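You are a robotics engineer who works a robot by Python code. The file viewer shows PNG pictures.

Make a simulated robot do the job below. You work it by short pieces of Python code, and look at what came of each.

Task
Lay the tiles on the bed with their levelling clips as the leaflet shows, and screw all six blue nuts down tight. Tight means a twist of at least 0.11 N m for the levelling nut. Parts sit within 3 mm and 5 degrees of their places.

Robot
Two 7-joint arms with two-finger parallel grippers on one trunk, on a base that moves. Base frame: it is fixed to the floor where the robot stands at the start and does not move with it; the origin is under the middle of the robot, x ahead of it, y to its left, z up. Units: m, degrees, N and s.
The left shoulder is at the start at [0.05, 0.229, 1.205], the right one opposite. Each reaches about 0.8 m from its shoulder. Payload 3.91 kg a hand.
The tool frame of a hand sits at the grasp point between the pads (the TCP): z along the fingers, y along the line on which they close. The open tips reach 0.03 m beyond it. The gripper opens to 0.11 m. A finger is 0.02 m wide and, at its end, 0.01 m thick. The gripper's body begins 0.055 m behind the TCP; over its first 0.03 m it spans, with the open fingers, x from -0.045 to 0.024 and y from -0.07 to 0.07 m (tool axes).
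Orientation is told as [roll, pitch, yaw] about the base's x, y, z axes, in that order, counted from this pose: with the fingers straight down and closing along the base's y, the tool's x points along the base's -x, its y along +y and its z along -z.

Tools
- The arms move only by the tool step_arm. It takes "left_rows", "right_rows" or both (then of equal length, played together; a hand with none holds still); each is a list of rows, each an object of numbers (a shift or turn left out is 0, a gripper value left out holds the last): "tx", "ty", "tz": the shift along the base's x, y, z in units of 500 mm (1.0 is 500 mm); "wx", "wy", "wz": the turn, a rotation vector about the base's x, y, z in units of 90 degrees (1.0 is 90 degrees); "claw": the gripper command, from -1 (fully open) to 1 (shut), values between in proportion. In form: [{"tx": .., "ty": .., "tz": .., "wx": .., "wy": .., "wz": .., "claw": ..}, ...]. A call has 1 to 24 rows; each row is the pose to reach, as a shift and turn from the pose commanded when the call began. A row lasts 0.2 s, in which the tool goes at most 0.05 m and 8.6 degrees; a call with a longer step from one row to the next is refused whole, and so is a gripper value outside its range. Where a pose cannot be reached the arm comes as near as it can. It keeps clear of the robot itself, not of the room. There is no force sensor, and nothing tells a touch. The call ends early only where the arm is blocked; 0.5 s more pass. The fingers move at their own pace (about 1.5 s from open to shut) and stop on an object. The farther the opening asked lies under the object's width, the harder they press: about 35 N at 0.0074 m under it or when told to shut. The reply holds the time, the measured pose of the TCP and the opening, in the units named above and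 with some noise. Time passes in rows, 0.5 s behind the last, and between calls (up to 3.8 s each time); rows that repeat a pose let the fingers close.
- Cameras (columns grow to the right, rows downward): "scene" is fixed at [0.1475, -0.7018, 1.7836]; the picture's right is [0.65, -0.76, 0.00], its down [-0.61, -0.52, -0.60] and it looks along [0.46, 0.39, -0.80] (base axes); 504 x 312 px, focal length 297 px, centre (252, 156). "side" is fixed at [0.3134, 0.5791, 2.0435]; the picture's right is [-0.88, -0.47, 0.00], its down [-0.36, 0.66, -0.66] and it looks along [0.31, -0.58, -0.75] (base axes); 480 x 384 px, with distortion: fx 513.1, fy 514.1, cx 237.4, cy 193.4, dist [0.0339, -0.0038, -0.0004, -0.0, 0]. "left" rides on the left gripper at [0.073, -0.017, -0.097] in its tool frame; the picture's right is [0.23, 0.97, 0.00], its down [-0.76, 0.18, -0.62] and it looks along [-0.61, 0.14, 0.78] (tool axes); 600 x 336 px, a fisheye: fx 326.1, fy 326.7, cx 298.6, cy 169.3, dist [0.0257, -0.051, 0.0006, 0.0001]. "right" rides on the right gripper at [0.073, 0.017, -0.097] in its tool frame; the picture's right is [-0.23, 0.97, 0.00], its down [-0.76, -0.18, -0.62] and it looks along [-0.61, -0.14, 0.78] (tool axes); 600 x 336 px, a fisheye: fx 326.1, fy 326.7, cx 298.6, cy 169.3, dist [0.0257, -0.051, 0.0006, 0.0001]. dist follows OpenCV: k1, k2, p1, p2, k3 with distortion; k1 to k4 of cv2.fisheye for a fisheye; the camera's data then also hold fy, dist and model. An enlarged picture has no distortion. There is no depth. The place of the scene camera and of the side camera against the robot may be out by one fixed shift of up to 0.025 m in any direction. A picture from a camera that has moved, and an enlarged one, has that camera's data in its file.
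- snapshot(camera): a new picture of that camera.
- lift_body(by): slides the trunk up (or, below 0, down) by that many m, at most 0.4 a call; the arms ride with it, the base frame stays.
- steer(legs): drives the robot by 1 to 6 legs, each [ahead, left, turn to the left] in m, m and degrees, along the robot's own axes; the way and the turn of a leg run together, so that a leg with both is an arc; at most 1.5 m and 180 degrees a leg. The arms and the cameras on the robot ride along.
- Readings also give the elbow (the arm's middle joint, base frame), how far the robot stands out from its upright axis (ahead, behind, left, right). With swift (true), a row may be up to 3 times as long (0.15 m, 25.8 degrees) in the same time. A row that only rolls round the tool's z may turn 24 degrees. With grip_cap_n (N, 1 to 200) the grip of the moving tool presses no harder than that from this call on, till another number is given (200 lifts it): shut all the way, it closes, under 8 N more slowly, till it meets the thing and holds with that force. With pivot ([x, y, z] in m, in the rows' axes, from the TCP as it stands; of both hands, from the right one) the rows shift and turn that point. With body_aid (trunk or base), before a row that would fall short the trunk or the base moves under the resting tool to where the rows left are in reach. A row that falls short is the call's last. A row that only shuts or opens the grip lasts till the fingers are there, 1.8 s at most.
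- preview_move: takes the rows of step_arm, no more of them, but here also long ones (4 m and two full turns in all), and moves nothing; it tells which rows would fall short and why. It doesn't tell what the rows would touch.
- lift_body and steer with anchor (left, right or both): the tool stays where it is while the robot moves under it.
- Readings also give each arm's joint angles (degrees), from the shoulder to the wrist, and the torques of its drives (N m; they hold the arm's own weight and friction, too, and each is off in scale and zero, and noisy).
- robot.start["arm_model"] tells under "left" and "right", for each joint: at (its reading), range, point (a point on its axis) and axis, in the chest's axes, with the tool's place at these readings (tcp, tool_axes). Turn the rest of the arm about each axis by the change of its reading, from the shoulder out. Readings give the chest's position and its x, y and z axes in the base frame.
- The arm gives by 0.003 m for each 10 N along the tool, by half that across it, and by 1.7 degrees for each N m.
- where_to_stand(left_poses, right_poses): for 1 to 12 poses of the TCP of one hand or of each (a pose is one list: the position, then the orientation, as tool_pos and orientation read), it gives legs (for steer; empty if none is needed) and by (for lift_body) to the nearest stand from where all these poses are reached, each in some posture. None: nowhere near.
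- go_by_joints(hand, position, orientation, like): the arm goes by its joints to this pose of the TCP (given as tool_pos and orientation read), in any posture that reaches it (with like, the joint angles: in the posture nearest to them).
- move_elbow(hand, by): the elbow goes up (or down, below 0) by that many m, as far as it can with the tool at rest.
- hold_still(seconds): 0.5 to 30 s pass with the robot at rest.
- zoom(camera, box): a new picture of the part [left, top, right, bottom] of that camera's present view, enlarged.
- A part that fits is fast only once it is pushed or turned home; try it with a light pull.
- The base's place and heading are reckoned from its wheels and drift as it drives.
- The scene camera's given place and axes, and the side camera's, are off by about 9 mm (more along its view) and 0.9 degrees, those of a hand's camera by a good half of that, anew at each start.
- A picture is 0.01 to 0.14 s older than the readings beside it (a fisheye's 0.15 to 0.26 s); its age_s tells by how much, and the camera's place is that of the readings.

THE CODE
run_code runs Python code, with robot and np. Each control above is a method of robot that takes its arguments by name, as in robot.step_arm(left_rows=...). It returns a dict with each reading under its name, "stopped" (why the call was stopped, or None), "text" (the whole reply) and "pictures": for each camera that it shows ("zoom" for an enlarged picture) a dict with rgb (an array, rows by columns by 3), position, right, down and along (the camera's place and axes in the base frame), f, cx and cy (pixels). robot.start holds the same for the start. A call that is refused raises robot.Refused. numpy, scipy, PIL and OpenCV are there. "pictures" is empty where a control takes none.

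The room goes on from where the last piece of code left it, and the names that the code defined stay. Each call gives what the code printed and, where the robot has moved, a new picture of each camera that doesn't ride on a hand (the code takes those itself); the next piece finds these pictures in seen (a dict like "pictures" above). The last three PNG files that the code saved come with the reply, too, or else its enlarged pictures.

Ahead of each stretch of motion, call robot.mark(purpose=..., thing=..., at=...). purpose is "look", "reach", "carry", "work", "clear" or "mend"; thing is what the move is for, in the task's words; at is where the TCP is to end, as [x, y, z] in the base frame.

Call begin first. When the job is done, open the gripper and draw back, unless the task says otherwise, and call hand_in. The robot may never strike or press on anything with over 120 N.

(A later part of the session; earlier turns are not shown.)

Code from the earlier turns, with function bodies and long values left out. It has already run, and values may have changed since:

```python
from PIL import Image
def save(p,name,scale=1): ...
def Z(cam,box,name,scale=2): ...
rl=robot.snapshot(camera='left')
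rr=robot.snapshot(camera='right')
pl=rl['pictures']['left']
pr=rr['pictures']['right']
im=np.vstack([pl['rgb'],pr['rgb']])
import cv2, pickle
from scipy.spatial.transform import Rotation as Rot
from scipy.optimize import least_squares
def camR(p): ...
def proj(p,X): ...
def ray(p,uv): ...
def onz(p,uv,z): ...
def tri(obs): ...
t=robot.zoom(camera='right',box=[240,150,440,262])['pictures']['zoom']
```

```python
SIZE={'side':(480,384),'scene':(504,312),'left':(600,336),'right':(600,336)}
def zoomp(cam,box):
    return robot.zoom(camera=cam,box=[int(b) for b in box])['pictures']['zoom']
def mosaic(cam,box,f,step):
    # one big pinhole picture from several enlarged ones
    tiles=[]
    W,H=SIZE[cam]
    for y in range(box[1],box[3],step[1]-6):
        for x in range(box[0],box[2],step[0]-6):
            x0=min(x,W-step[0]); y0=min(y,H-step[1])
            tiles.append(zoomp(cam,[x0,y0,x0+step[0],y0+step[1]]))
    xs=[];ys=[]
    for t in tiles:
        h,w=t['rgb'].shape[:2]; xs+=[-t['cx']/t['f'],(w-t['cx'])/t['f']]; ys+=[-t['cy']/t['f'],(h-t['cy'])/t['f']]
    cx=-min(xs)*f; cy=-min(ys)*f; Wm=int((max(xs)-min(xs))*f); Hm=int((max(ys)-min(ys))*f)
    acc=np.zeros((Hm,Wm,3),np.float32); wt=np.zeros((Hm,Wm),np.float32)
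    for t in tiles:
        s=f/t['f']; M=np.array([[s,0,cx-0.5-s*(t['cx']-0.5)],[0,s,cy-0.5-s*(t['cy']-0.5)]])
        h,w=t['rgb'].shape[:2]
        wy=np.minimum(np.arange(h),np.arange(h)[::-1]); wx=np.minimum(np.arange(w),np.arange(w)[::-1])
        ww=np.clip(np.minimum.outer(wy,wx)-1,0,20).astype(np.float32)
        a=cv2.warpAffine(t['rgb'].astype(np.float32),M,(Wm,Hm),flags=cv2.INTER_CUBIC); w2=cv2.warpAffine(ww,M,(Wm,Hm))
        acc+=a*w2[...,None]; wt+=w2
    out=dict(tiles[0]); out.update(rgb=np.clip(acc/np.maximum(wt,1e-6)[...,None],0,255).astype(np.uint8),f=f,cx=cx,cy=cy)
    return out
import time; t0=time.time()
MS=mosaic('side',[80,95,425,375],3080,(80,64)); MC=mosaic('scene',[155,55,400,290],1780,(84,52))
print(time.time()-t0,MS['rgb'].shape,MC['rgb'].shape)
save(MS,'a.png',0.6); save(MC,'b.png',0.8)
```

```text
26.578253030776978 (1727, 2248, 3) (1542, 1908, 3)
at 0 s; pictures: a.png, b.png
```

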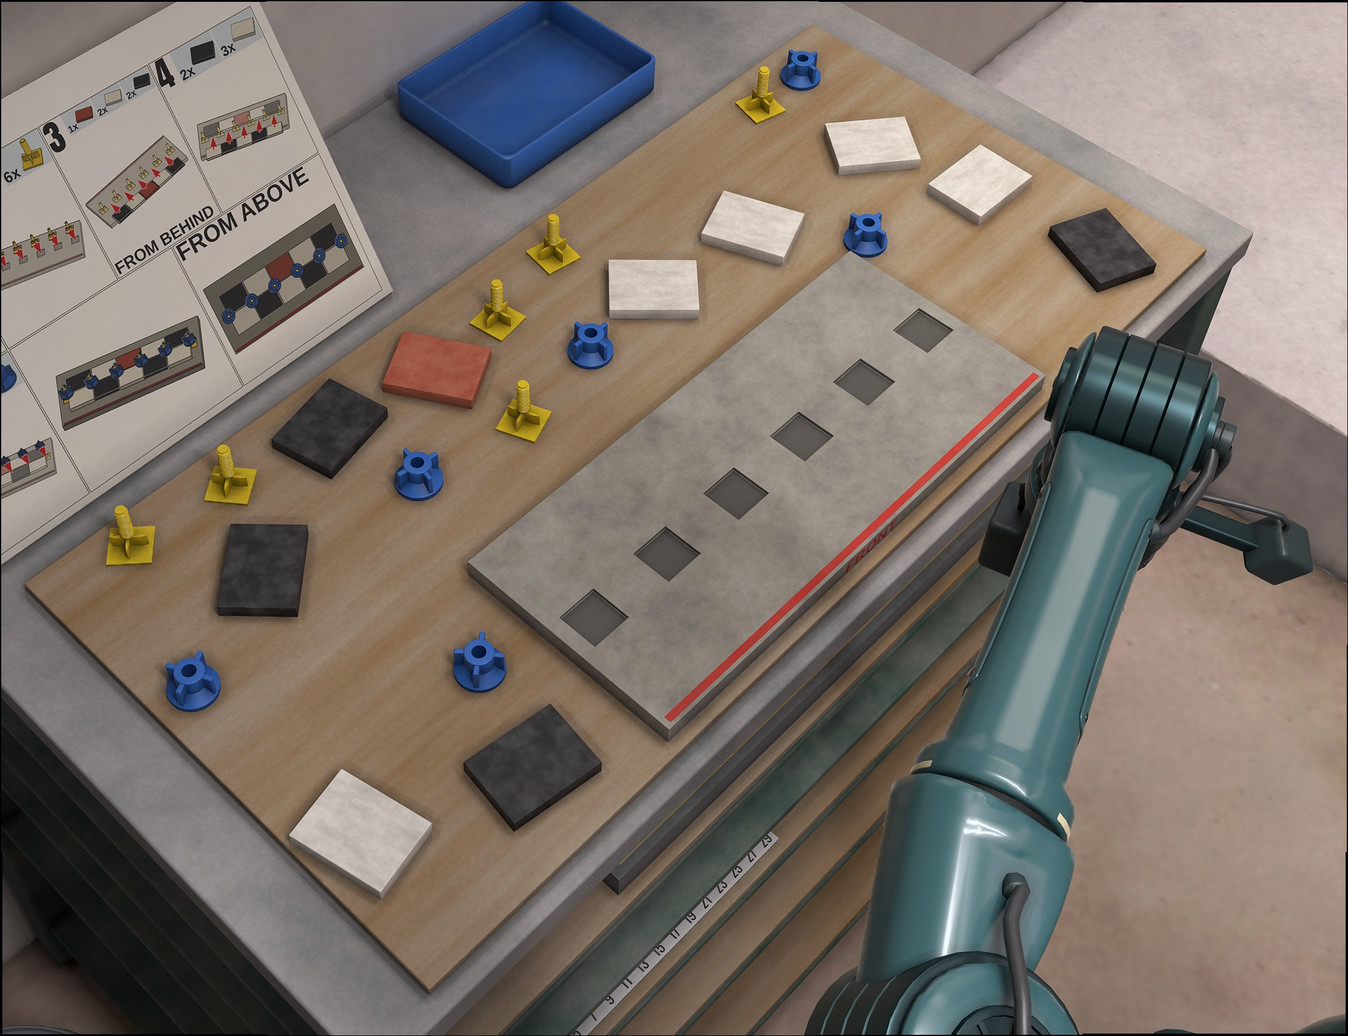

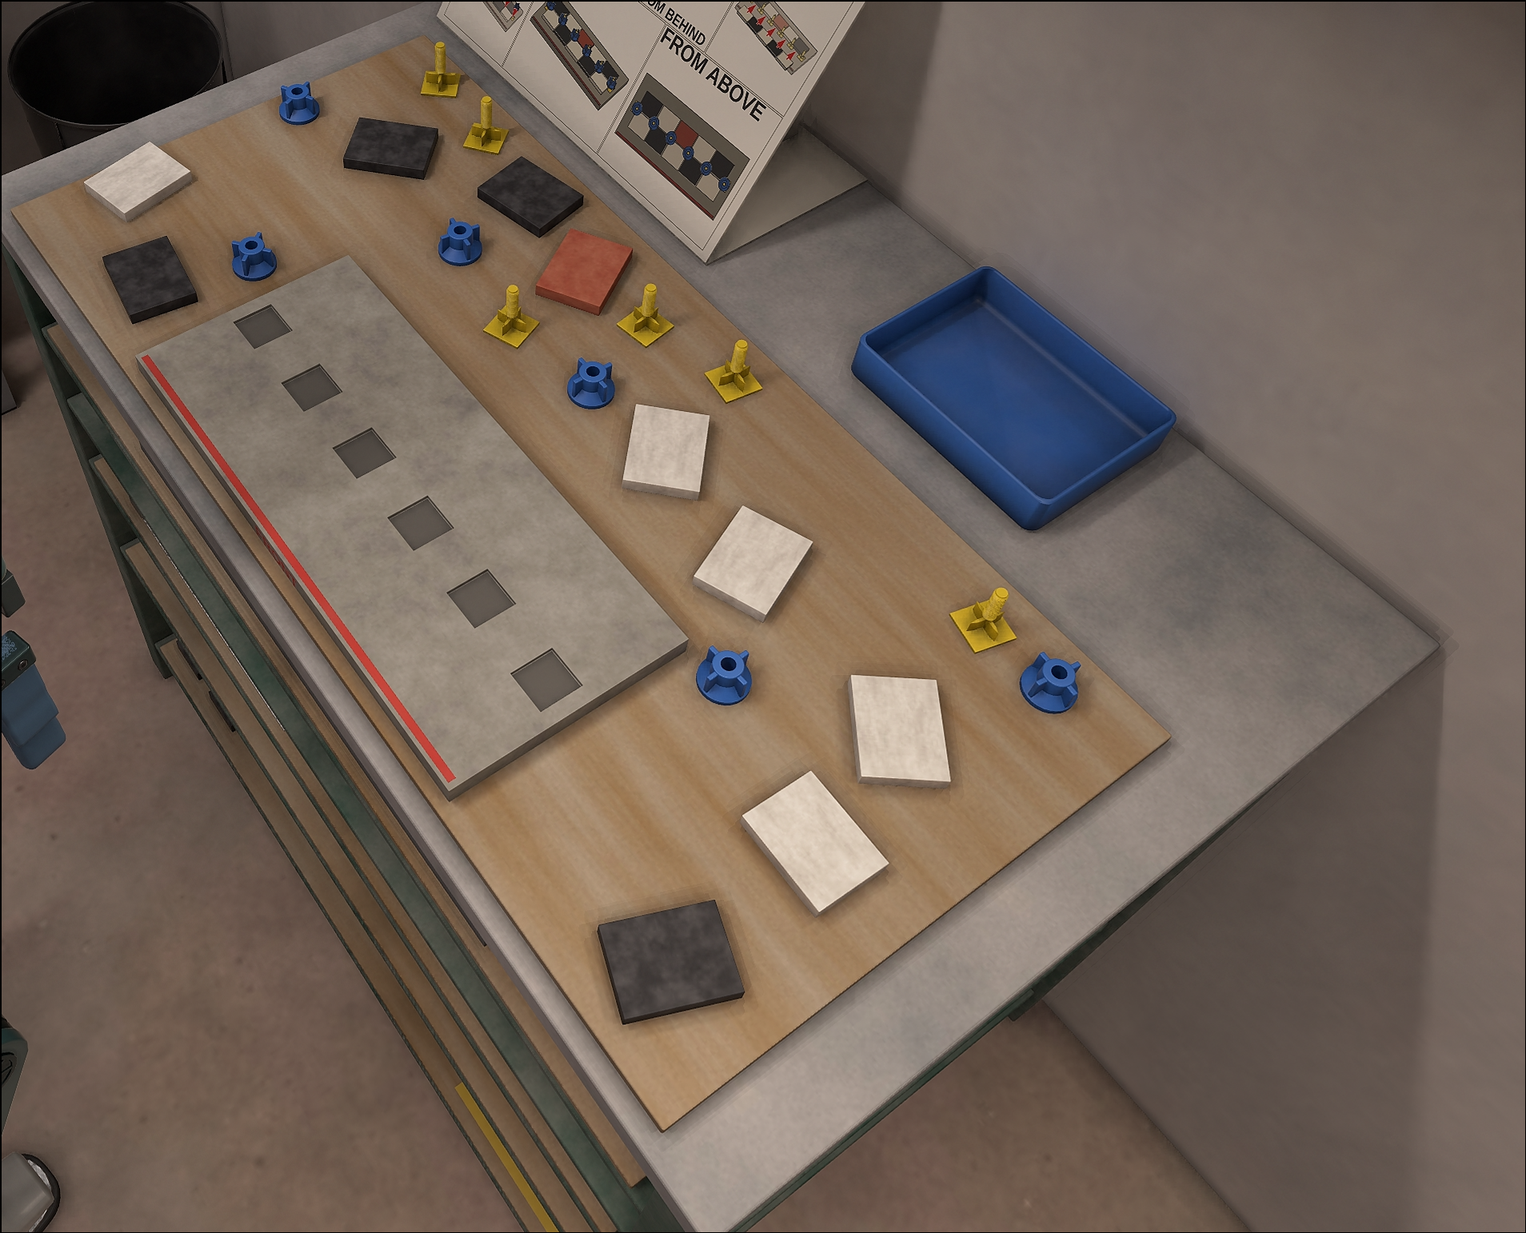

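```python
ML=mosaic('left',[0,35,360,260],1100,(112,112)); MR=mosaic('right',[110,110,590,290],1300,(112,112))
print(ML['rgb'].shape,MR['rgb'].shape)
save(ML,'a.png',1500/ML['rgb'].shape[1]); save(MR,'b.png',1500/MR['rgb'].shape[1])
pts={'FL':((667,730),(137,354)),'FR':((1045,375),(448,790)),'BL':((468,566),(348,254)),'BR':((853,251),(688,639))}
for k,(a,b) in pts.items():
    print(k,tri([(MS,np.array(a)/0.6),(MC,np.array(b)/0.8)]))
```

```text
(2104, 2380, 3) (1855, 3131, 3)
FL (array([ 0.5546, -0.0091,  0.9413]), [np.float64(0.004658607432020312), np.float64(0.004658607432020314)])
FR (array([ 0.4331, -0.4384,  0.9349]), [np.float64(0.005858389507232506), np.float64(0.005858389507232487)])
BL (array([ 0.7413, -0.0616,  0.9434]), [np.float64(0.006782046872775603), np.float64(0.006782046872775493)])
BR (array([ 0.6198, -0.4922,  0.9395]), [np.float64(0.007856714984293892), np.float64(0.007856714984294088)])
at 0 s; pictures: a.png, b.png
```

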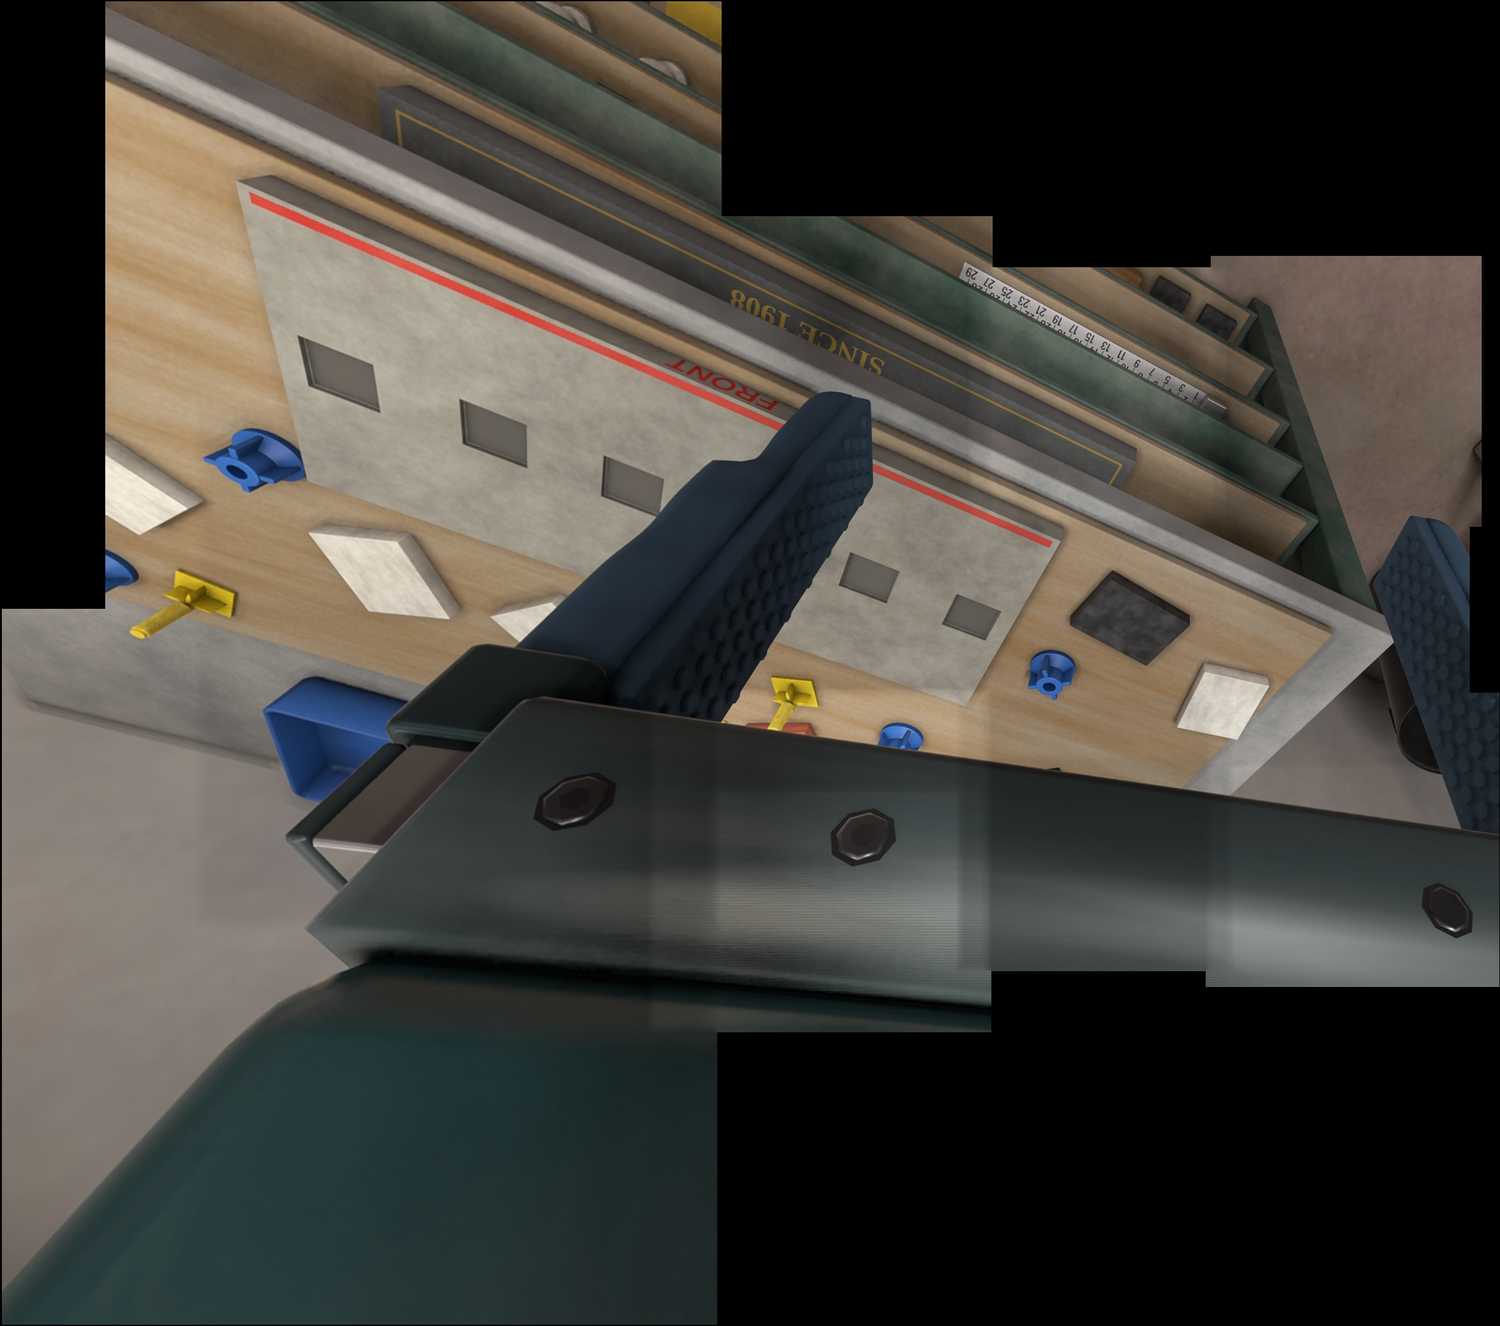

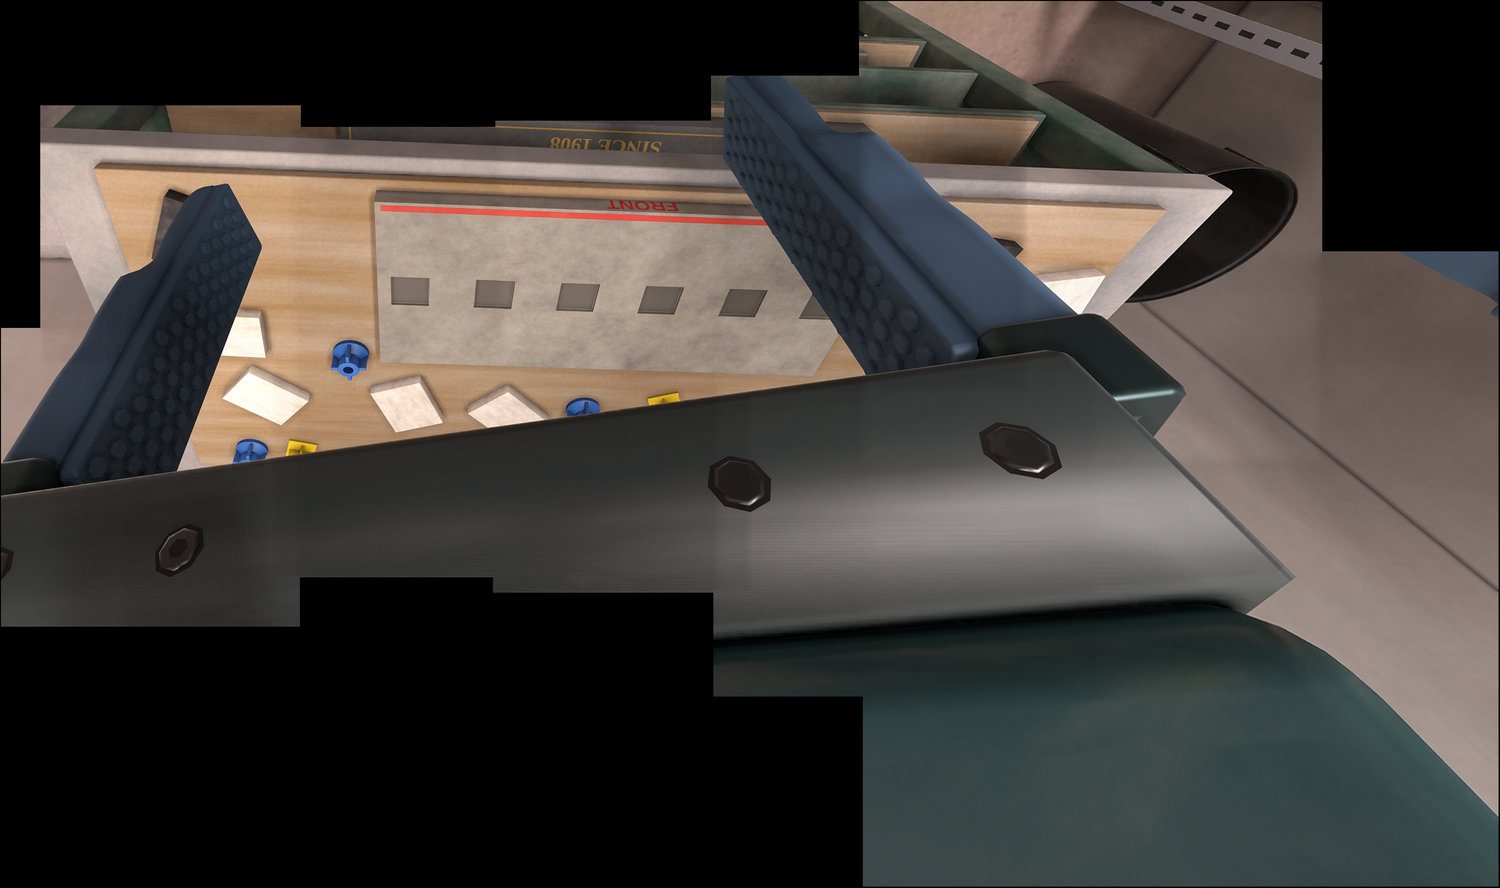

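```python
from scipy.ndimage import map_coordinates, gaussian_filter, gaussian_filter1d
def Rz(deg): return Rot.from_euler('z',deg,degrees=True).as_matrix()
def corr(p,d):
    q=dict(p); R=Rot.from_rotvec(d[3:6]).as_matrix()@camR(p)
    q['position']=p['position']+d[:3]; q['right'],q['down'],q['along']=R[:,0],R[:,1],R[:,2]; return q
sL=1500/ML['rgb'].shape[1]; sR=1500/MR['rgb'].shape[1]
# bed params: x,y,z,yaw, half length, front, back, pitch, pocket half
def bedpts(b):
    hl,fr,bk,pi,ph=b[4:9]
    d={'FL':(-fr,hl),'FR':(-fr,-hl),'BL':(bk,hl),'BR':(bk,-hl)}
    for i in range(6):
        y=(2.5-i)*pi
        d[f'{i}FL']=(-ph,y+ph); d[f'{i}FR']=(-ph,y-ph); d[f'{i}BL']=(ph,y+ph); d[f'{i}BR']=(ph,y-ph)
    return {k:b[:3]+Rz(b[3])@np.array([v[0],v[1],0]) for k,v in d.items()}
clicks=[(MS,0.6,{'FL':(667,730),'FR':(1045,375),'BL':(468,566),'BR':(853,251),'0BR':(594,589),'0FR':(628,617),'0FL':(595,646),'0BL':(560,617),'5BR':(921,308),'5FR':(954,330),'5FL':(926,352),'5BL':(894,330)}),
(MC,0.8,{'FL':(137,354),'FR':(448,790),'BL':(348,254),'BR':(688,639),'0BL':(270,304),'0BR':(292,329),'0FR':(254,348),'0FL':(233,322),'5BL':(552,648),'5BR':(582,684),'5FR':(540,712),'5FL':(511,675)}),
(ML,sL,{'FR':(236,181),'FL':(1061,541),'BL':(966,706),'BR':(306,480),'5FR':(298,336),'5FL':(375,364),'5BL':(380,411),'5BR':(307,385),'0FL':(1001,609),'0BL':(985,640),'0BR':(942,625),'0FR':(957,595)}),
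(MR,sR,{'FR':(375,201),'BR':(380,361),'BL':(815,376),'5FR':(391,277),'5FL':(429,278),'5BL':(429,305),'5BR':(391,304),'1FL':(768,290),'1BL':(754,317),'1BR':(719,316),'1FR':(730,289)})]
sig=[(0.015,np.radians(0.7)),(0.015,np.radians(0.7)),(0.003,np.radians(0.35)),(0.003,np.radians(0.35))]
def res(x):
    P=bedpts(x[:9]); out=[]
    for i,(p,s,c) in enumerate(clicks):
        d=x[9+6*i:15+6*i]; q=corr(p,d)
        out+=list((proj(q,np.array([P[k] for k in c]))-np.array(list(c.values()))/s).ravel()/1.5)
        out+=list(d[:3]/sig[i][0])+list(d[3:]/sig[i][1])
    return np.array(out)
x0=np.r_[0.587,-0.25,0.94,-16,0.223,0.097,0.097,0.075,0.017,np.zeros(24)]
S=least_squares(res,x0,x_scale='jac'); print(S.x[:9]); print(S.x[9:].reshape(4,6)); print(np.std(S.fun),np.abs(S.fun).max())
XB=S.x.copy()
```

```text
[  0.6022  -0.2608   0.9135 -16.0625   0.2245   0.0988   0.0984   0.0777   0.0173]
[[ 0.0057 -0.0017 -0.0042  0.0026 -0.0048  0.0051]
 [ 0.0149 -0.0009 -0.0178 -0.0064  0.0126 -0.009 ]
 [-0.0012  0.002   0.0018  0.0018  0.005   0.005 ]
 [ 0.0003 -0.0019 -0.0009 -0.0051  0.0077 -0.0064]]
0.7985559293999795 2.599657534113627
at 0 s; pictures: none, as the robot has not moved
```

```python
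def edge_meas(p,A,B,n=12,w=5,trim=0.12,pol=0,minc=4,chan=None,sm=0.8):
    # measured edge points near the projected segment A-B; pol: sign of gradient along the left normal
    img=p['rgb'].astype(np.float32) if 'f32' not in p else p['f32']
    t=np.linspace(trim,1-trim,n); X=A+(B-A)*t[:,None]; uv=proj(p,X); uv2=proj(p,X+(B-A)*1e-3)
    d=uv2-uv; d/=np.linalg.norm(d,axis=1,keepdims=True); nr=np.c_[-d[:,1],d[:,0]]
    s=np.arange(-w-2,w+2.01,0.25); out=[]
    H,W=img.shape[:2]
    for k in range(n):
        pts=uv[k]+s[:,None,None]*nr[k]+np.arange(-2,3)[None,:,None]*d[k]-0.5
        if pts[...,0].min()<1 or pts[...,1].min()<1 or pts[...,0].max()>W-2 or pts[...,1].max()>H-2: continue
        pr=cv2.remap(img,pts[...,0].astype(np.float32),pts[...,1].astype(np.float32),cv2.INTER_LINEAR).mean(1)
        g=gaussian_filter1d(pr,sm*4,axis=0,order=1)*4
        if chan is not None: gg=g@np.array(chan); m=gg*pol if pol else np.abs(gg)
        elif pol: m=g.mean(1)*pol
        else: m=np.linalg.norm(g,axis=1)/1.7
        j=8+np.argmax(m[8:-8])
        if m[j]<minc or j==8 or j==len(m)-9: continue
        o=0.5*(m[j-1]-m[j+1])/(m[j-1]-2*m[j]+m[j+1]-1e-9)
        out.append((t[k],uv[k]+(s[j]+0.25*o)*nr[k],nr[k]))
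    return out
for m in (MS,MC,ML,MR): m['f32']=m['rgb'].astype(np.float32)
def bededges():
    E=[('FL','FR'),('FR','BR'),('BR','BL'),('BL','FL')]
    for i in range(6): E+=[(f'{i}FL',f'{i}FR'),(f'{i}FR',f'{i}BR'),(f'{i}BR',f'{i}BL'),(f'{i}BL',f'{i}FL')]
    return E
def bedmeas(q,P,w=4):
    M=[]
    for a,b in bededges():
        pocket=len(a)==3
        for t,uv,nr in edge_meas(q,P[a],P[b],n=6 if pocket else 30,w=w,trim=0.2 if pocket else 0.03,pol=1 if pocket else 0,minc=4):
            M.append((a,b,t,uv,nr))
    return M
def bedres(q,P,M):
    X=np.array([P[a]+(P[b]-P[a])*t for a,b,t,_,_ in M]); return ((proj(q,X)-np.array([m[3] for m in M]))*np.array([m[4] for m in M])).sum(1)
x=XB.copy()
for it in range(3):
    P=bedpts(x[:9]); MM=[bedmeas(corr(c[0],x[9+6*i:15+6*i]),P,w=[5,3,2.5][it]) for i,c in enumerate(clicks)]
    def res(x):
        P=bedpts(x[:9]); out=[]
        for i,(p,s,c) in enumerate(clicks):
            d=x[9+6*i:15+6*i]; r=bedres(corr(p,d),P,MM[i])/0.5
            out+=list(np.sign(r)*np.sqrt(np.log1p(r*r))*0.5)
            out+=list(d[:3]/sig[i][0])+list(d[3:]/sig[i][1])
        return np.array(out)
    S=least_squares(res,x,x_scale='jac'); x=S.x
    P=bedpts(x[:9]); print(x[:9],[(len(MM[i]),np.median(np.abs(bedres(corr(c[0],x[9+6*i:15+6*i]),P,MM[i]))).round(2)) for i,c in enumerate(clicks)])
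print(x[9:].reshape(4,6)); XB=x.copy()
CS,CC,CL,CR=[corr(c[0],x[9+6*i:15+6*i]) for i,c in enumerate(clicks)]
B0=XB[:3].copy(); BY=XB[3]
def b2w(v): return B0+np.asarray(v,float)@Rz(BY).T
def w2b(v): return (np.asarray(v,float)-B0)@Rz(BY)
def ortho(p,z,xr,yr,ppm,tf=None):
    # top view in bed axes: up = +x (back), left = +y
    tf=tf or b2w
    xs=np.arange(xr[1],xr[0],-1/ppm)-0.5/ppm; ys=np.arange(yr[1],yr[0],-1/ppm)-0.5/ppm
    G=np.stack(np.broadcast_arrays(xs[:,None],ys[None,:],z),-1); uv=proj(p,tf(G.reshape(-1,3))).reshape(len(xs),len(ys),2).astype(np.float32)-0.5
    return cv2.remap(p['rgb'],uv[...,0],uv[...,1],cv2.INTER_CUBIC)
Image.fromarray(np.vstack([ortho(CS,0,(-0.13,0.3),(-0.5,0.5),1500),ortho(CC,0,(-0.13,0.3),(-0.5,0.5),1500)])).save('a.png')
```

```text
[  0.6034  -0.2609   0.9171 -15.9906   0.2236   0.0993   0.0993   0.0775   0.0176] [(262, np.float64(0.07)), (264, np.float64(0.07)), (223, np.float64(0.11)), (223, np.float64(0.11))]
[  0.6034  -0.2609   0.9171 -15.9892   0.2236   0.0993   0.0993   0.0775   0.0176] [(262, np.float64(0.06)), (264, np.float64(0.07)), (223, np.float64(0.11)), (223, np.float64(0.12))]
[  0.6034  -0.2609   0.9171 -15.9891   0.2236   0.0993   0.0993   0.0775   0.0176] [(262, np.float64(0.07)), (264, np.float64(0.07)), (223, np.float64(0.11)), (223, np.float64(0.12))]
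[[ 0.0155  0.002  -0.0133 -0.0049 -0.0006  0.0031]
 [ 0.0163  0.0034 -0.0127 -0.0098  0.0129 -0.0102]
 [-0.0015  0.0022  0.0016 -0.001  -0.0006  0.0055]
 [ 0.0003 -0.0025 -0.0005 -0.0042  0.0032 -0.0054]]
at 0 s; pictures: a.png
```

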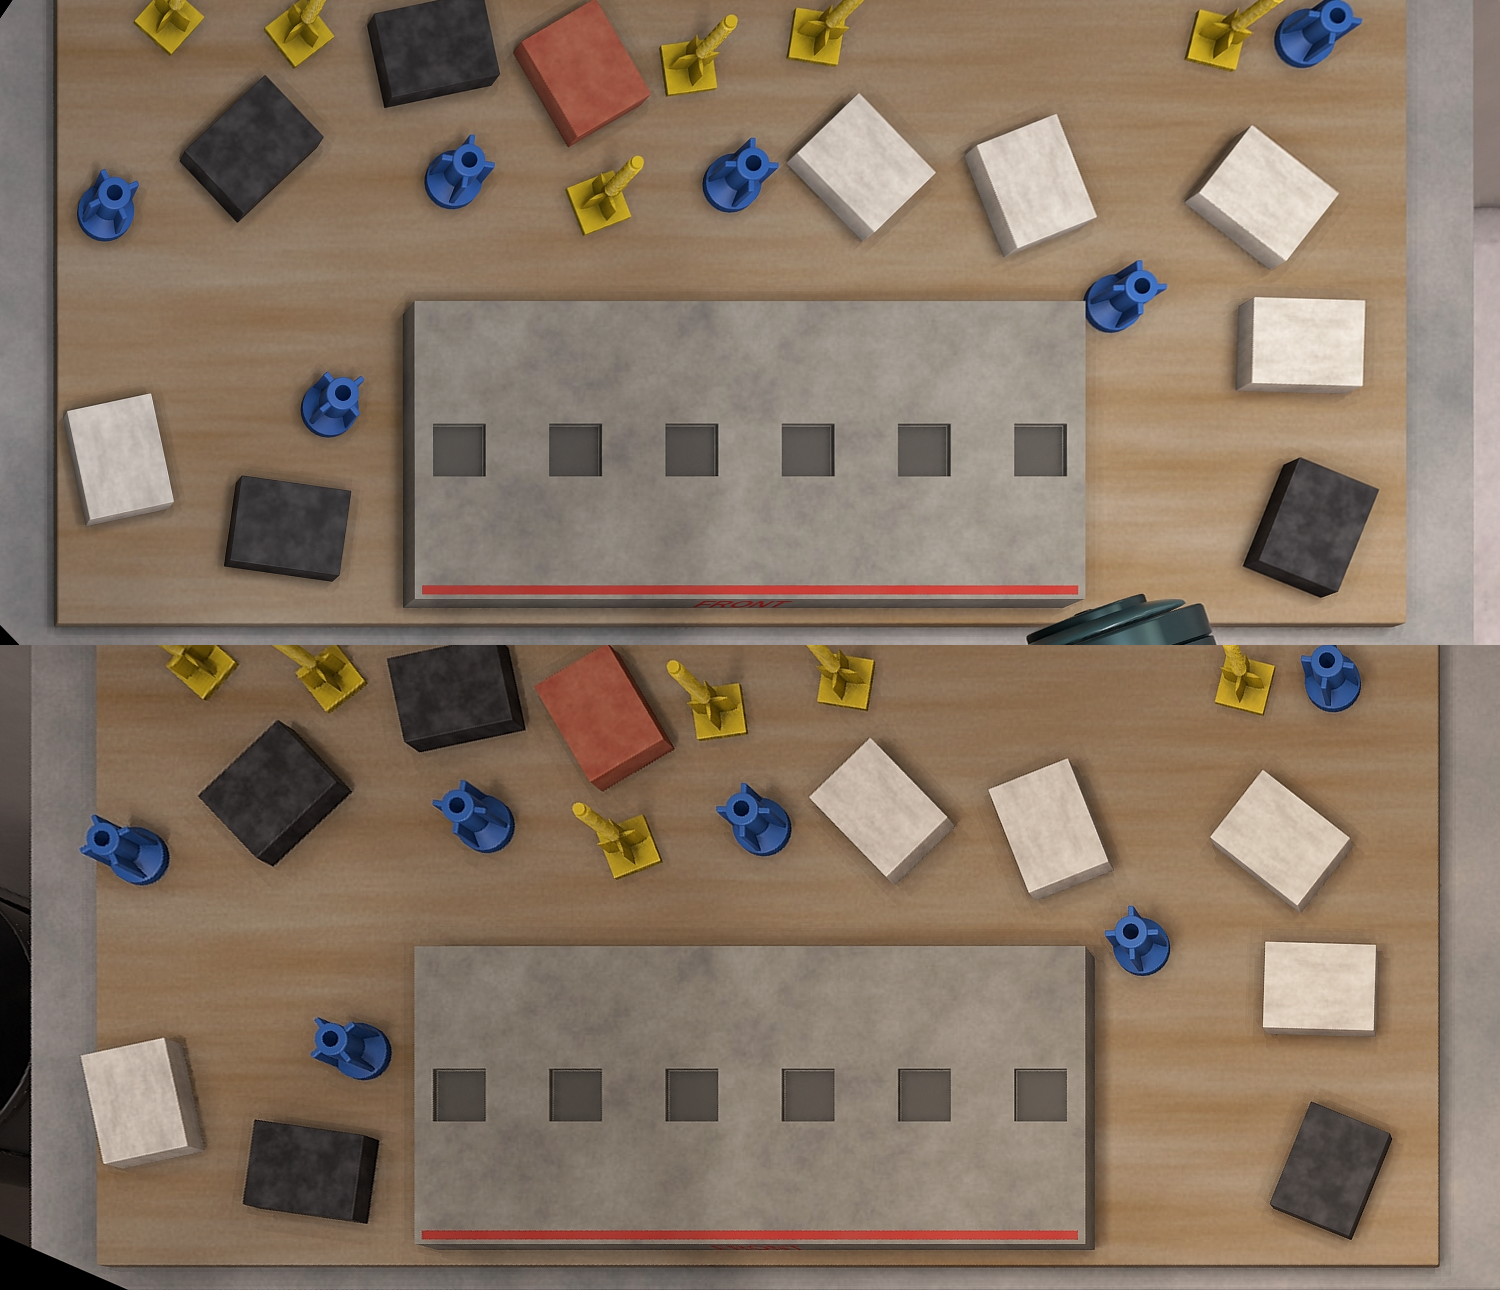

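```python
tc={'W0':[(343,769),(432,823),(380,888),(290,833)],'K0':[(551,704),(602,761),(514,820),(464,764)],'K1':[(231,523),(308,524),(299,607),(218,606)],
'K2':[(330,379),(387,411),(331,468),(272,428)],'R':[(401,332),(492,346),(473,398),(383,381)],'W1':[(609,260),(697,260),(699,309),(610,310)],
'W2':[(724,191),(804,209),(783,256),(701,237)],'W3':[(824,122),(906,116),(921,159),(838,166)],'W4':[(981,145),(1031,177),(979,216),(927,184)],'K3':[(1104,208),(1155,263),(1099,284),(1049,229)]}
def rect(x,y,yaw,hx,hy,z):  # corners FL,FR,BR,BL in bed axes (long side along local y)
    return np.array([[-hx,hy,0],[-hx,-hy,0],[hx,-hy,0],[hx,hy,0]])@Rz(yaw).T+[x,y,z]
def fit_edges(cams,model,x0,ws=(5,3,2),n=14,prior=None,tf=None,pol=0,minc=3,trim=0.1,verbose=False):
    # model(x)-> list of (A,B) in bed axes
    tf=tf or b2w; x=np.array(x0,float)
    for w in ws:
        E=model(x); M=[]
        for ci,c in enumerate(cams):
            for ei,e in enumerate(E):
                if len(e)>2 and e[2] is not None and not e[2](c): continue
                for t,uv,nr in edge_meas(c,tf(e[0]),tf(e[1]),n=n,w=w,trim=trim,pol=pol,minc=minc): M.append((ci,ei,t,uv,nr))
        ci=np.array([m[0] for m in M]); ei=np.array([m[1] for m in M]); tt=np.array([m[2] for m in M]); uv=np.array([m[3] for m in M]); nr=np.array([m[4] for m in M])
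        def raw(x):
            E=model(x); A=tf(np.array([e[0] for e in E]))[ei]; B=tf(np.array([e[1] for e in E]))[ei]; X=A+(B-A)*tt[:,None]; r=np.zeros(len(M))
            for k,c in enumerate(cams):
                s=ci==k
                if s.any(): r[s]=((proj(c,X[s])-uv[s])*nr[s]).sum(1)
            return r
        def res(x):
            r=raw(x); return np.r_[r,prior(x) if prior else []]
        x=least_squares(res,x,loss='cauchy',f_scale=0.25*w,x_scale='jac').x
    r=raw(x)
    if verbose: print('per edge',[[(int(((ei==e)&(ci==k)).sum()),round(float(np.median(r[(ei==e)&(ci==k)])),1)) if ((ei==e)&(ci==k)).any() else None for e in range(len(E))] for k in range(len(cams))])
    return x,len(M),np.median(np.abs(r))
def loop(P): return [(P[i],P[(i+1)%len(P)]) for i in range(len(P))]
TILES={}
for k,c in tc.items():
    P=w2b(onz(CS,np.array(c)/0.6,B0[2]-0.0045)); ce=P.mean(0); e1=(P[1]-P[0]+P[2]-P[3])/2; e2=(P[2]-P[1]+P[3]-P[0])/2
    if np.linalg.norm(e1)<np.linalg.norm(e2): e1,e2=e2,e1
    yaw=(np.degrees(np.arctan2(e1[1],e1[0]))-90+90)%180-90
    x,n,r=fit_edges([CS,CC],lambda x:loop(rect(*x)),[ce[0],ce[1],yaw,0.029,0.037,-0.0045],ws=(5,3,2))
    TILES[k]=x; print(k,ce.round(4),x,n,round(r,2))
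```

```text
W0 [-0.0016  0.4174 -0.0045] [ -0.0015   0.4178 -77.9806   0.0288   0.0372  -0.0064] 112 0.06
K0 [-0.0481  0.304  -0.0045] [-0.0478  0.3037 -7.9046  0.0287  0.037  -0.0061] 99 0.1
K1 [ 0.207   0.3276 -0.0045] [ 0.2069  0.3275 43.4657  0.0295  0.0371 -0.0058] 111 0.19
K2 [ 0.2755  0.2047 -0.0045] [ 0.2748  0.2056 11.9414  0.0288  0.0371 -0.0061] 112 0.09
R [ 0.2591  0.1056 -0.0045] [  0.2589   0.1055 -59.5685   0.0287   0.0371  -0.0062] 112 0.07
W1 [ 0.1945 -0.0812 -0.0045] [  0.1953  -0.0822 -45.8275   0.0288   0.0372  -0.0061] 112 0.07
W2 [ 0.1829 -0.1949 -0.0045] [  0.1831  -0.1964 -68.4876   0.0287   0.0372  -0.0062] 112 0.06
W3 [ 0.175  -0.3506 -0.0045] [  0.175   -0.352  -38.1051   0.0288   0.0372  -0.0062] 112 0.06
W4 [ 0.0753 -0.3756 -0.0045] [ 0.0754 -0.3785 -1.6408  0.0287  0.0372 -0.0061] 112 0.03
K3 [-0.047  -0.382  -0.0045] [-0.1925 -0.7459 68.3416  0.4191  0.0372 -0.0035] 73 0.24
at 0 s; pictures: none, as the robot has not moved
```

```python
THX,THY,TZ=0.02875,0.03715,-0.0062
for k in ['K1','K3']:
    P=w2b(onz(CS,np.array(tc[k])/0.6,B0[2]+TZ)); ce=P.mean(0); yaw={'K1':43.5,'K3':68.3}[k]
    x,n,r=fit_edges([CS,CC],lambda x:loop(rect(x[0],x[1],x[2],THX,THY,TZ)),[ce[0],ce[1],yaw],ws=(4,3,2)); print(k,ce,x,n,r); TILES[k]=np.r_[x,THX,THY,TZ]
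def crop(p,Xb,half,scale,tf=None):
    tf=tf or b2w; uv=proj(p,tf(Xb))[0]; x0=int(uv[0]-half); y0=int(uv[1]-half)
    M=np.array([[scale,0,-scale*x0+0.5*scale-0.5],[0,scale,-scale*y0+0.5*scale-0.5]],float)
    q=dict(p); q.pop('f32',None); q['rgb']=cv2.warpAffine(p['rgb'],M,(int(2*half*scale),int(2*half*scale)),flags=cv2.INTER_CUBIC)
    q['f']=p['f']*scale; q['cx']=(p['cx']-x0)*scale; q['cy']=(p['cy']-y0)*scale
    if 'fy' in p: q['fy']=p['fy']*scale
    return q
print(w2b(tri([(CS,np.array((667,741))/0.6),(CC,np.array((139,364))/0.8)])[0]))
a=crop(CS,[0.173,0.089,0.0],90,4); b=crop(CC,[0.173,0.089,0.0],60,6); c=crop(CS,[0.04,0.268,-0.002],70,720/140); d=crop(CC,[0.11,-0.255,-0.002],60,6)
Image.fromarray(np.vstack([np.hstack([a['rgb'],b['rgb']]),np.hstack([c['rgb'],d['rgb']])])).save('a.png')
```

```text
K1 [ 0.2081  0.327  -0.0062] [ 0.2079  0.3283 43.2526] 105 0.2581670827360456
K3 [-0.0464 -0.3837 -0.0062] [-0.0472 -0.3854 68.056 ] 112 0.11055448819827242
[-0.0984  0.2252 -0.0129]
at 0 s; pictures: a.png
```

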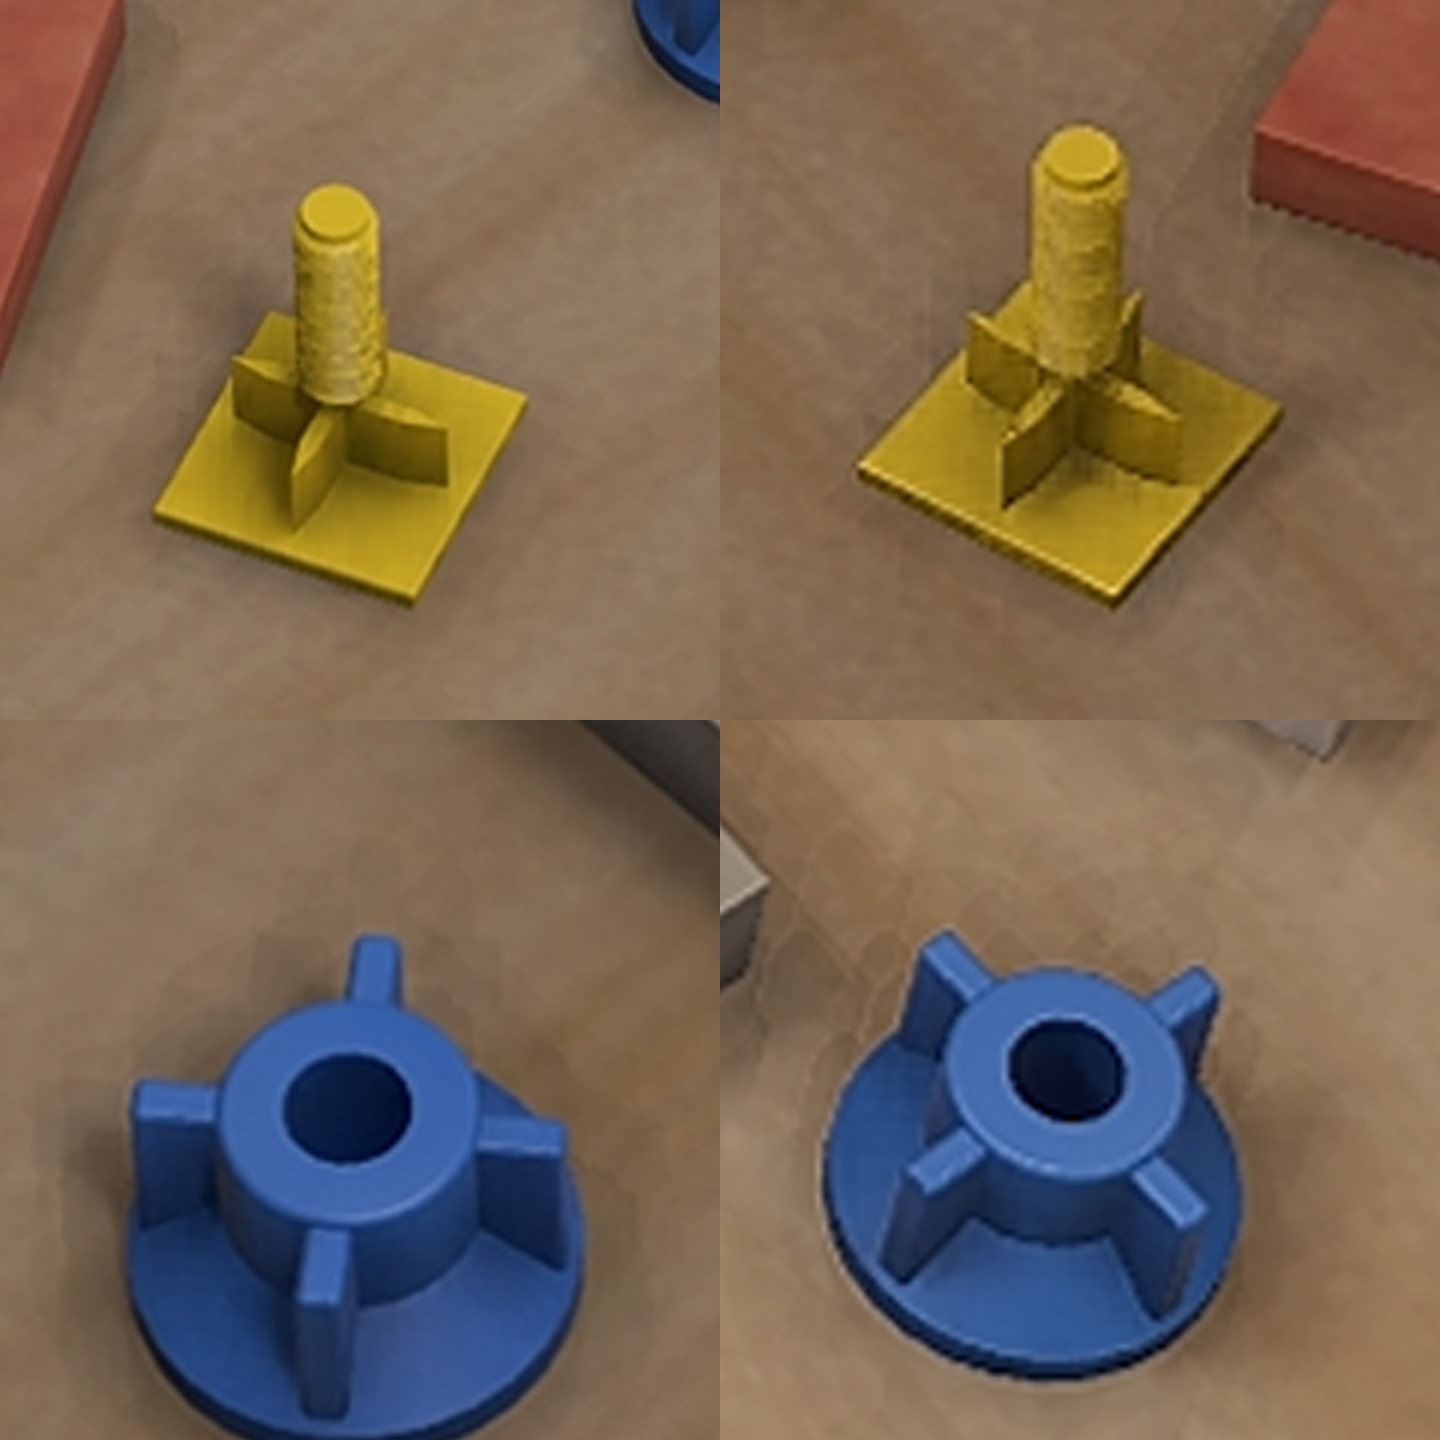

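```python
def T2(ua,ub,pa=None,pb=None):
    X,r=tri([(pa or a,ua),(pb or b,ub)]); return w2b(X).round(4),round(r[0]*1000,2)
print('top',T2((335,211),(360,153)))
print('c1',T2((414,598),(137,465))); print('c2',T2((528,397),(397,595)));print('c2b',T2((528,403),(395,608)))
print('fin top',T2((447,428),(283,438))); print('fin bot',T2((447,487),(283,508)))
for u in [(152,512),(414,598),(528,397),(271,311)]: print(w2b(onz(a,u,B0[2]-0.0145)))
# stem
for u in [(293,240),(380,240)]: print(w2b(onz(a,u,B0[2]+0.036)))
# bottoms of tiles/bed -> board level
for k in ['W1','W4','R','W0']:
    t=TILES[k]
    def model(x):
        P=rect(t[0],t[1],t[2],THX,THY,x[0]); E=[]
        for A,B in loop(P):
            nrm=np.cross(B-A,[0,0,1.]); 
            if nrm@((A+B)/2-np.r_[t[:2],x[0]])<0: nrm=-nrm
            nrm/=np.linalg.norm(nrm)
            E.append((A,B,lambda c,A=A,nrm=nrm:(w2b(c['position'])-A)@nrm>0.25))
        return E
    print(k,fit_edges([CS,CC],model,[-0.016],ws=(4,3,2)))
```

```text
top (array([0.174 , 0.0922, 0.0293]), np.float64(0.04))
c1 (array([ 0.1523,  0.1016, -0.0148]), np.float64(0.03))
c2 (array([ 0.1646,  0.0703, -0.015 ]), np.float64(0.2))
c2b (array([ 0.1645,  0.0701, -0.0166]), np.float64(0.1))
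fin top (array([ 0.1612,  0.0873, -0.0032]), np.float64(0.2))
fin bot (array([ 0.1614,  0.0872, -0.0145]), np.float64(0.18))
[[ 0.1834  0.1142 -0.0145]]
[[ 0.1521  0.1018 -0.0145]]
[[ 0.1641  0.0707 -0.0145]]
[[ 0.1954  0.0827 -0.0145]]
[[0.1702 0.1026 0.036 ]]
[[0.1631 0.0956 0.036 ]]
W1 (array([-0.0167]), 27, np.float64(0.23631700250788676))
W4 (array([-0.0166]), 39, np.float64(0.1645507469900951))
R (array([-0.0175]), 42, np.float64(0.130388934407463))
W0 (array([-0.017]), 51, np.float64(0.16863481714704842))
at 0 s; pictures: none, as the robot has not moved
```

```python
ZB=-0.017
def ymask(rgb):
    r,g,bl=[rgb[...,i].astype(float) for i in range(3)]; return ((g-bl)/(g+bl+10)>0.42)&(g/(r+1)>0.72)
def circle(x,y,z,r,n=16,a0=0,a1=360):
    t=np.radians(np.linspace(a0,a1,n+1)); rr=r/np.cos(np.radians((a1-a0)/n/2))**0.67
    P=np.c_[x+rr*np.cos(t),y+rr*np.sin(t),np.full(n+1,z)]; return [(P[i],P[i+1]) for i in range(n)]
# stem tops (side, scene) and one foot corner in the side view
cl={'C0':((122,511),(440,46),(106,563)),'C1':((222,450),(486,101),(204,500)),'C2':((523,385),(513,290),(496,429)),'C3':((496,285),(651,288),(470,321)),'C4':((553,219),(741,345),(526,253)),'C5':((764,71),(1001,593),(735,104))}
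CLIPS={}
for k,(u1,u2,u3) in cl.items():
    X=w2b(tri([(CS,np.array(u1)/0.6),(CC,np.array(u2)/0.8)])[0]); cn=w2b(onz(CS,np.array(u3)/0.6,B0[2]-0.015))[0]
    yaw=(np.degrees(np.arctan2(cn[1]-X[1],cn[0]-X[0])))%90-45
    x,n,r=fit_edges([CS,CC],lambda x:circle(x[0],x[1],x[2],x[3]),[X[0],X[1],0.0293,0.004],ws=(3,2,2),n=2,trim=0.25)
    def model(x):
        E=[]
        for (A,B),(A2,B2) in zip(loop(rect(x[0],x[1],x[2],x[3],x[3],ZB+0.002)),loop(rect(x[0],x[1],x[2],x[3],x[3],ZB))):
            nrm=(A+B)/2-np.r_[x[:2],A[2]]; nrm/=np.linalg.norm(nrm)
            E.append((A,B,lambda c,A=A,nrm=nrm:(w2b(c['position'])-A)@nrm<0))
            E.append((A2,B2,lambda c,A=A,nrm=nrm:(w2b(c['position'])-A)@nrm>0))
        return E
    ym=[dict(c,f32=np.repeat(((c['f32'][...,1]-c['f32'][...,2])/(c['f32'][...,1]+c['f32'][...,2]+10)*200)[...,None],3,2)) for c in (CS,CC)]
    x2,n2,r2=fit_edges(ym,model,[X[0],X[1],yaw,0.0168],ws=(4,3,2))
    CLIPS[k]=x2; print(k,X,x,round(r,2),'|',x2,n2,round(r2,2))
nu={'N0':((189,670),(297,90)),'N1':((479,652),(252,245)),'N2':((417,462),(460,229)),'N3':((591,332),(593,371)),'N4':((868,222),(728,664)),'N5':((802,56),(1059,673))}
NUTS={}
for k,(u1,u2) in nu.items():
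    X=w2b(tri([(CS,np.array(u1)/0.6),(CC,np.array(u2)/0.8)])[0])
    x,n,r=fit_edges([CS,CC],lambda x:circle(x[0],x[1],x[2],x[3]),[X[0],X[1],X[2],0.0052],ws=(3,2,2),n=2,trim=0.25)
    NUTS[k]=x; print(k,X,x,n,round(r,2))
ims=[np.hstack([ortho(c,v[2]-0.001,(v[0]-0.025,v[0]+0.025),(v[1]-0.025,v[1]+0.025),5000)[:250,:250] for v in NUTS.values()]) for c in (CS,CC)]
Image.fromarray(np.vstack(ims)).save('a.png')
```

```text
C0 [0.2971 0.3817 0.028 ] [0.2979 0.3822 0.0291 0.0039] 0.22 | [ 0.2981  0.3822 47.9997  0.017 ] 104 0.27
C1 [0.2892 0.295  0.0272] [0.2891 0.2943 0.0292 0.0039] 0.19 | [ 0.2892  0.2943 37.7048  0.0169] 107 0.16
C2 [0.1742 0.092  0.0275] [0.174  0.092  0.0292 0.0038] 0.08 | [ 0.1741  0.0919 21.0987  0.0169] 106 0.17
C3 [0.2661 0.0319 0.0272] [0.2657 0.0311 0.0292 0.0039] 0.11 | [0.2658 0.0311 8.103  0.0169] 102 0.11
C4 [ 0.2861 -0.0546  0.0274] [ 0.286  -0.0552  0.0292  0.0039] 0.17 | [ 0.2864 -0.0553 -9.3217  0.017 ] 104 0.2
C5 [ 0.2844 -0.3252  0.0273] [ 0.2842 -0.326   0.0291  0.0038] 0.13 | [  0.2844  -0.3261 -14.3234   0.0171] 108 0.22
N0 [0.1677 0.4253 0.0074] [0.168  0.4252 0.006  0.0052] 64 0.09
N1 [0.0354 0.2739 0.006 ] [0.0351 0.2739 0.0061 0.0052] 64 0.08
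N2 [0.1897 0.1905 0.0072] [0.1897 0.1901 0.0062 0.0052] 64 0.08
N3 [0.1875 0.0018 0.0071] [0.1874 0.0018 0.0062 0.0052] 64 0.05
N4 [ 0.1063 -0.2554  0.0064] [ 0.106  -0.256   0.0062  0.0052] 64 0.03
N5 [ 0.286  -0.3857  0.0069] [ 0.2855 -0.3857  0.006   0.0052] 64 0.12
at 0 s; pictures: a.png
```

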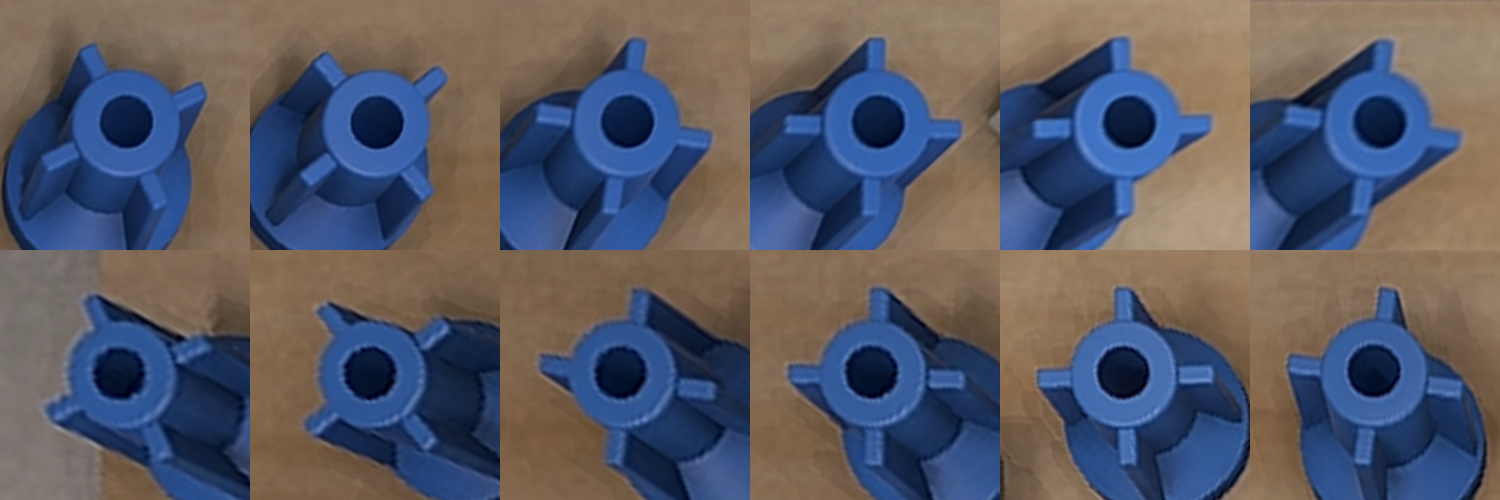

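```python
for k,y in zip(NUTS,[24,38,-9,-2,2,-7]): NUTS[k]=np.r_[NUTS[k][:2],y]
p1=Z('scene',[60,160,305,312],'a.png',2.5)
p2=Z('scene',[120,150,190,225],'b.png',2.5)
for k in ['C0','C1','C3','C5']:
    P=b2w([CLIPS[k][0],CLIPS[k][1],0.03]); pose=list(P)+[0,0,-16]
    print(k,P,robot.where_to_stand(**{('right_poses' if k=='C5' else 'left_poses'):[pose]})['text'])
print(w2b([0,0,0]))
```

```text
C0 [0.9953 0.0244 0.9471] legs: [[0.225, 0.0, 0.0], [0.0, 0.0, -60.0]]
by: 0.0
C1 [ 0.9624 -0.0577  0.9471] legs: [[0.225, 0.0, 0.0], [0.0, 0.0, -90.0]]
by: 0.0
C3 [ 0.8675 -0.3042  0.9471] legs: [[0.225, 0.0, 0.0], [0.0, 0.0, -90.0]]
by: 0.0
C5 [ 0.7869 -0.6527  0.9471] legs: [[0.075, -0.525, 0.0], [0.0, 0.0, 60.0]]
by: 0.0
[-0.6519  0.0846 -0.9171]
at 0 s; pictures: scene, side, a.png, b.png
```

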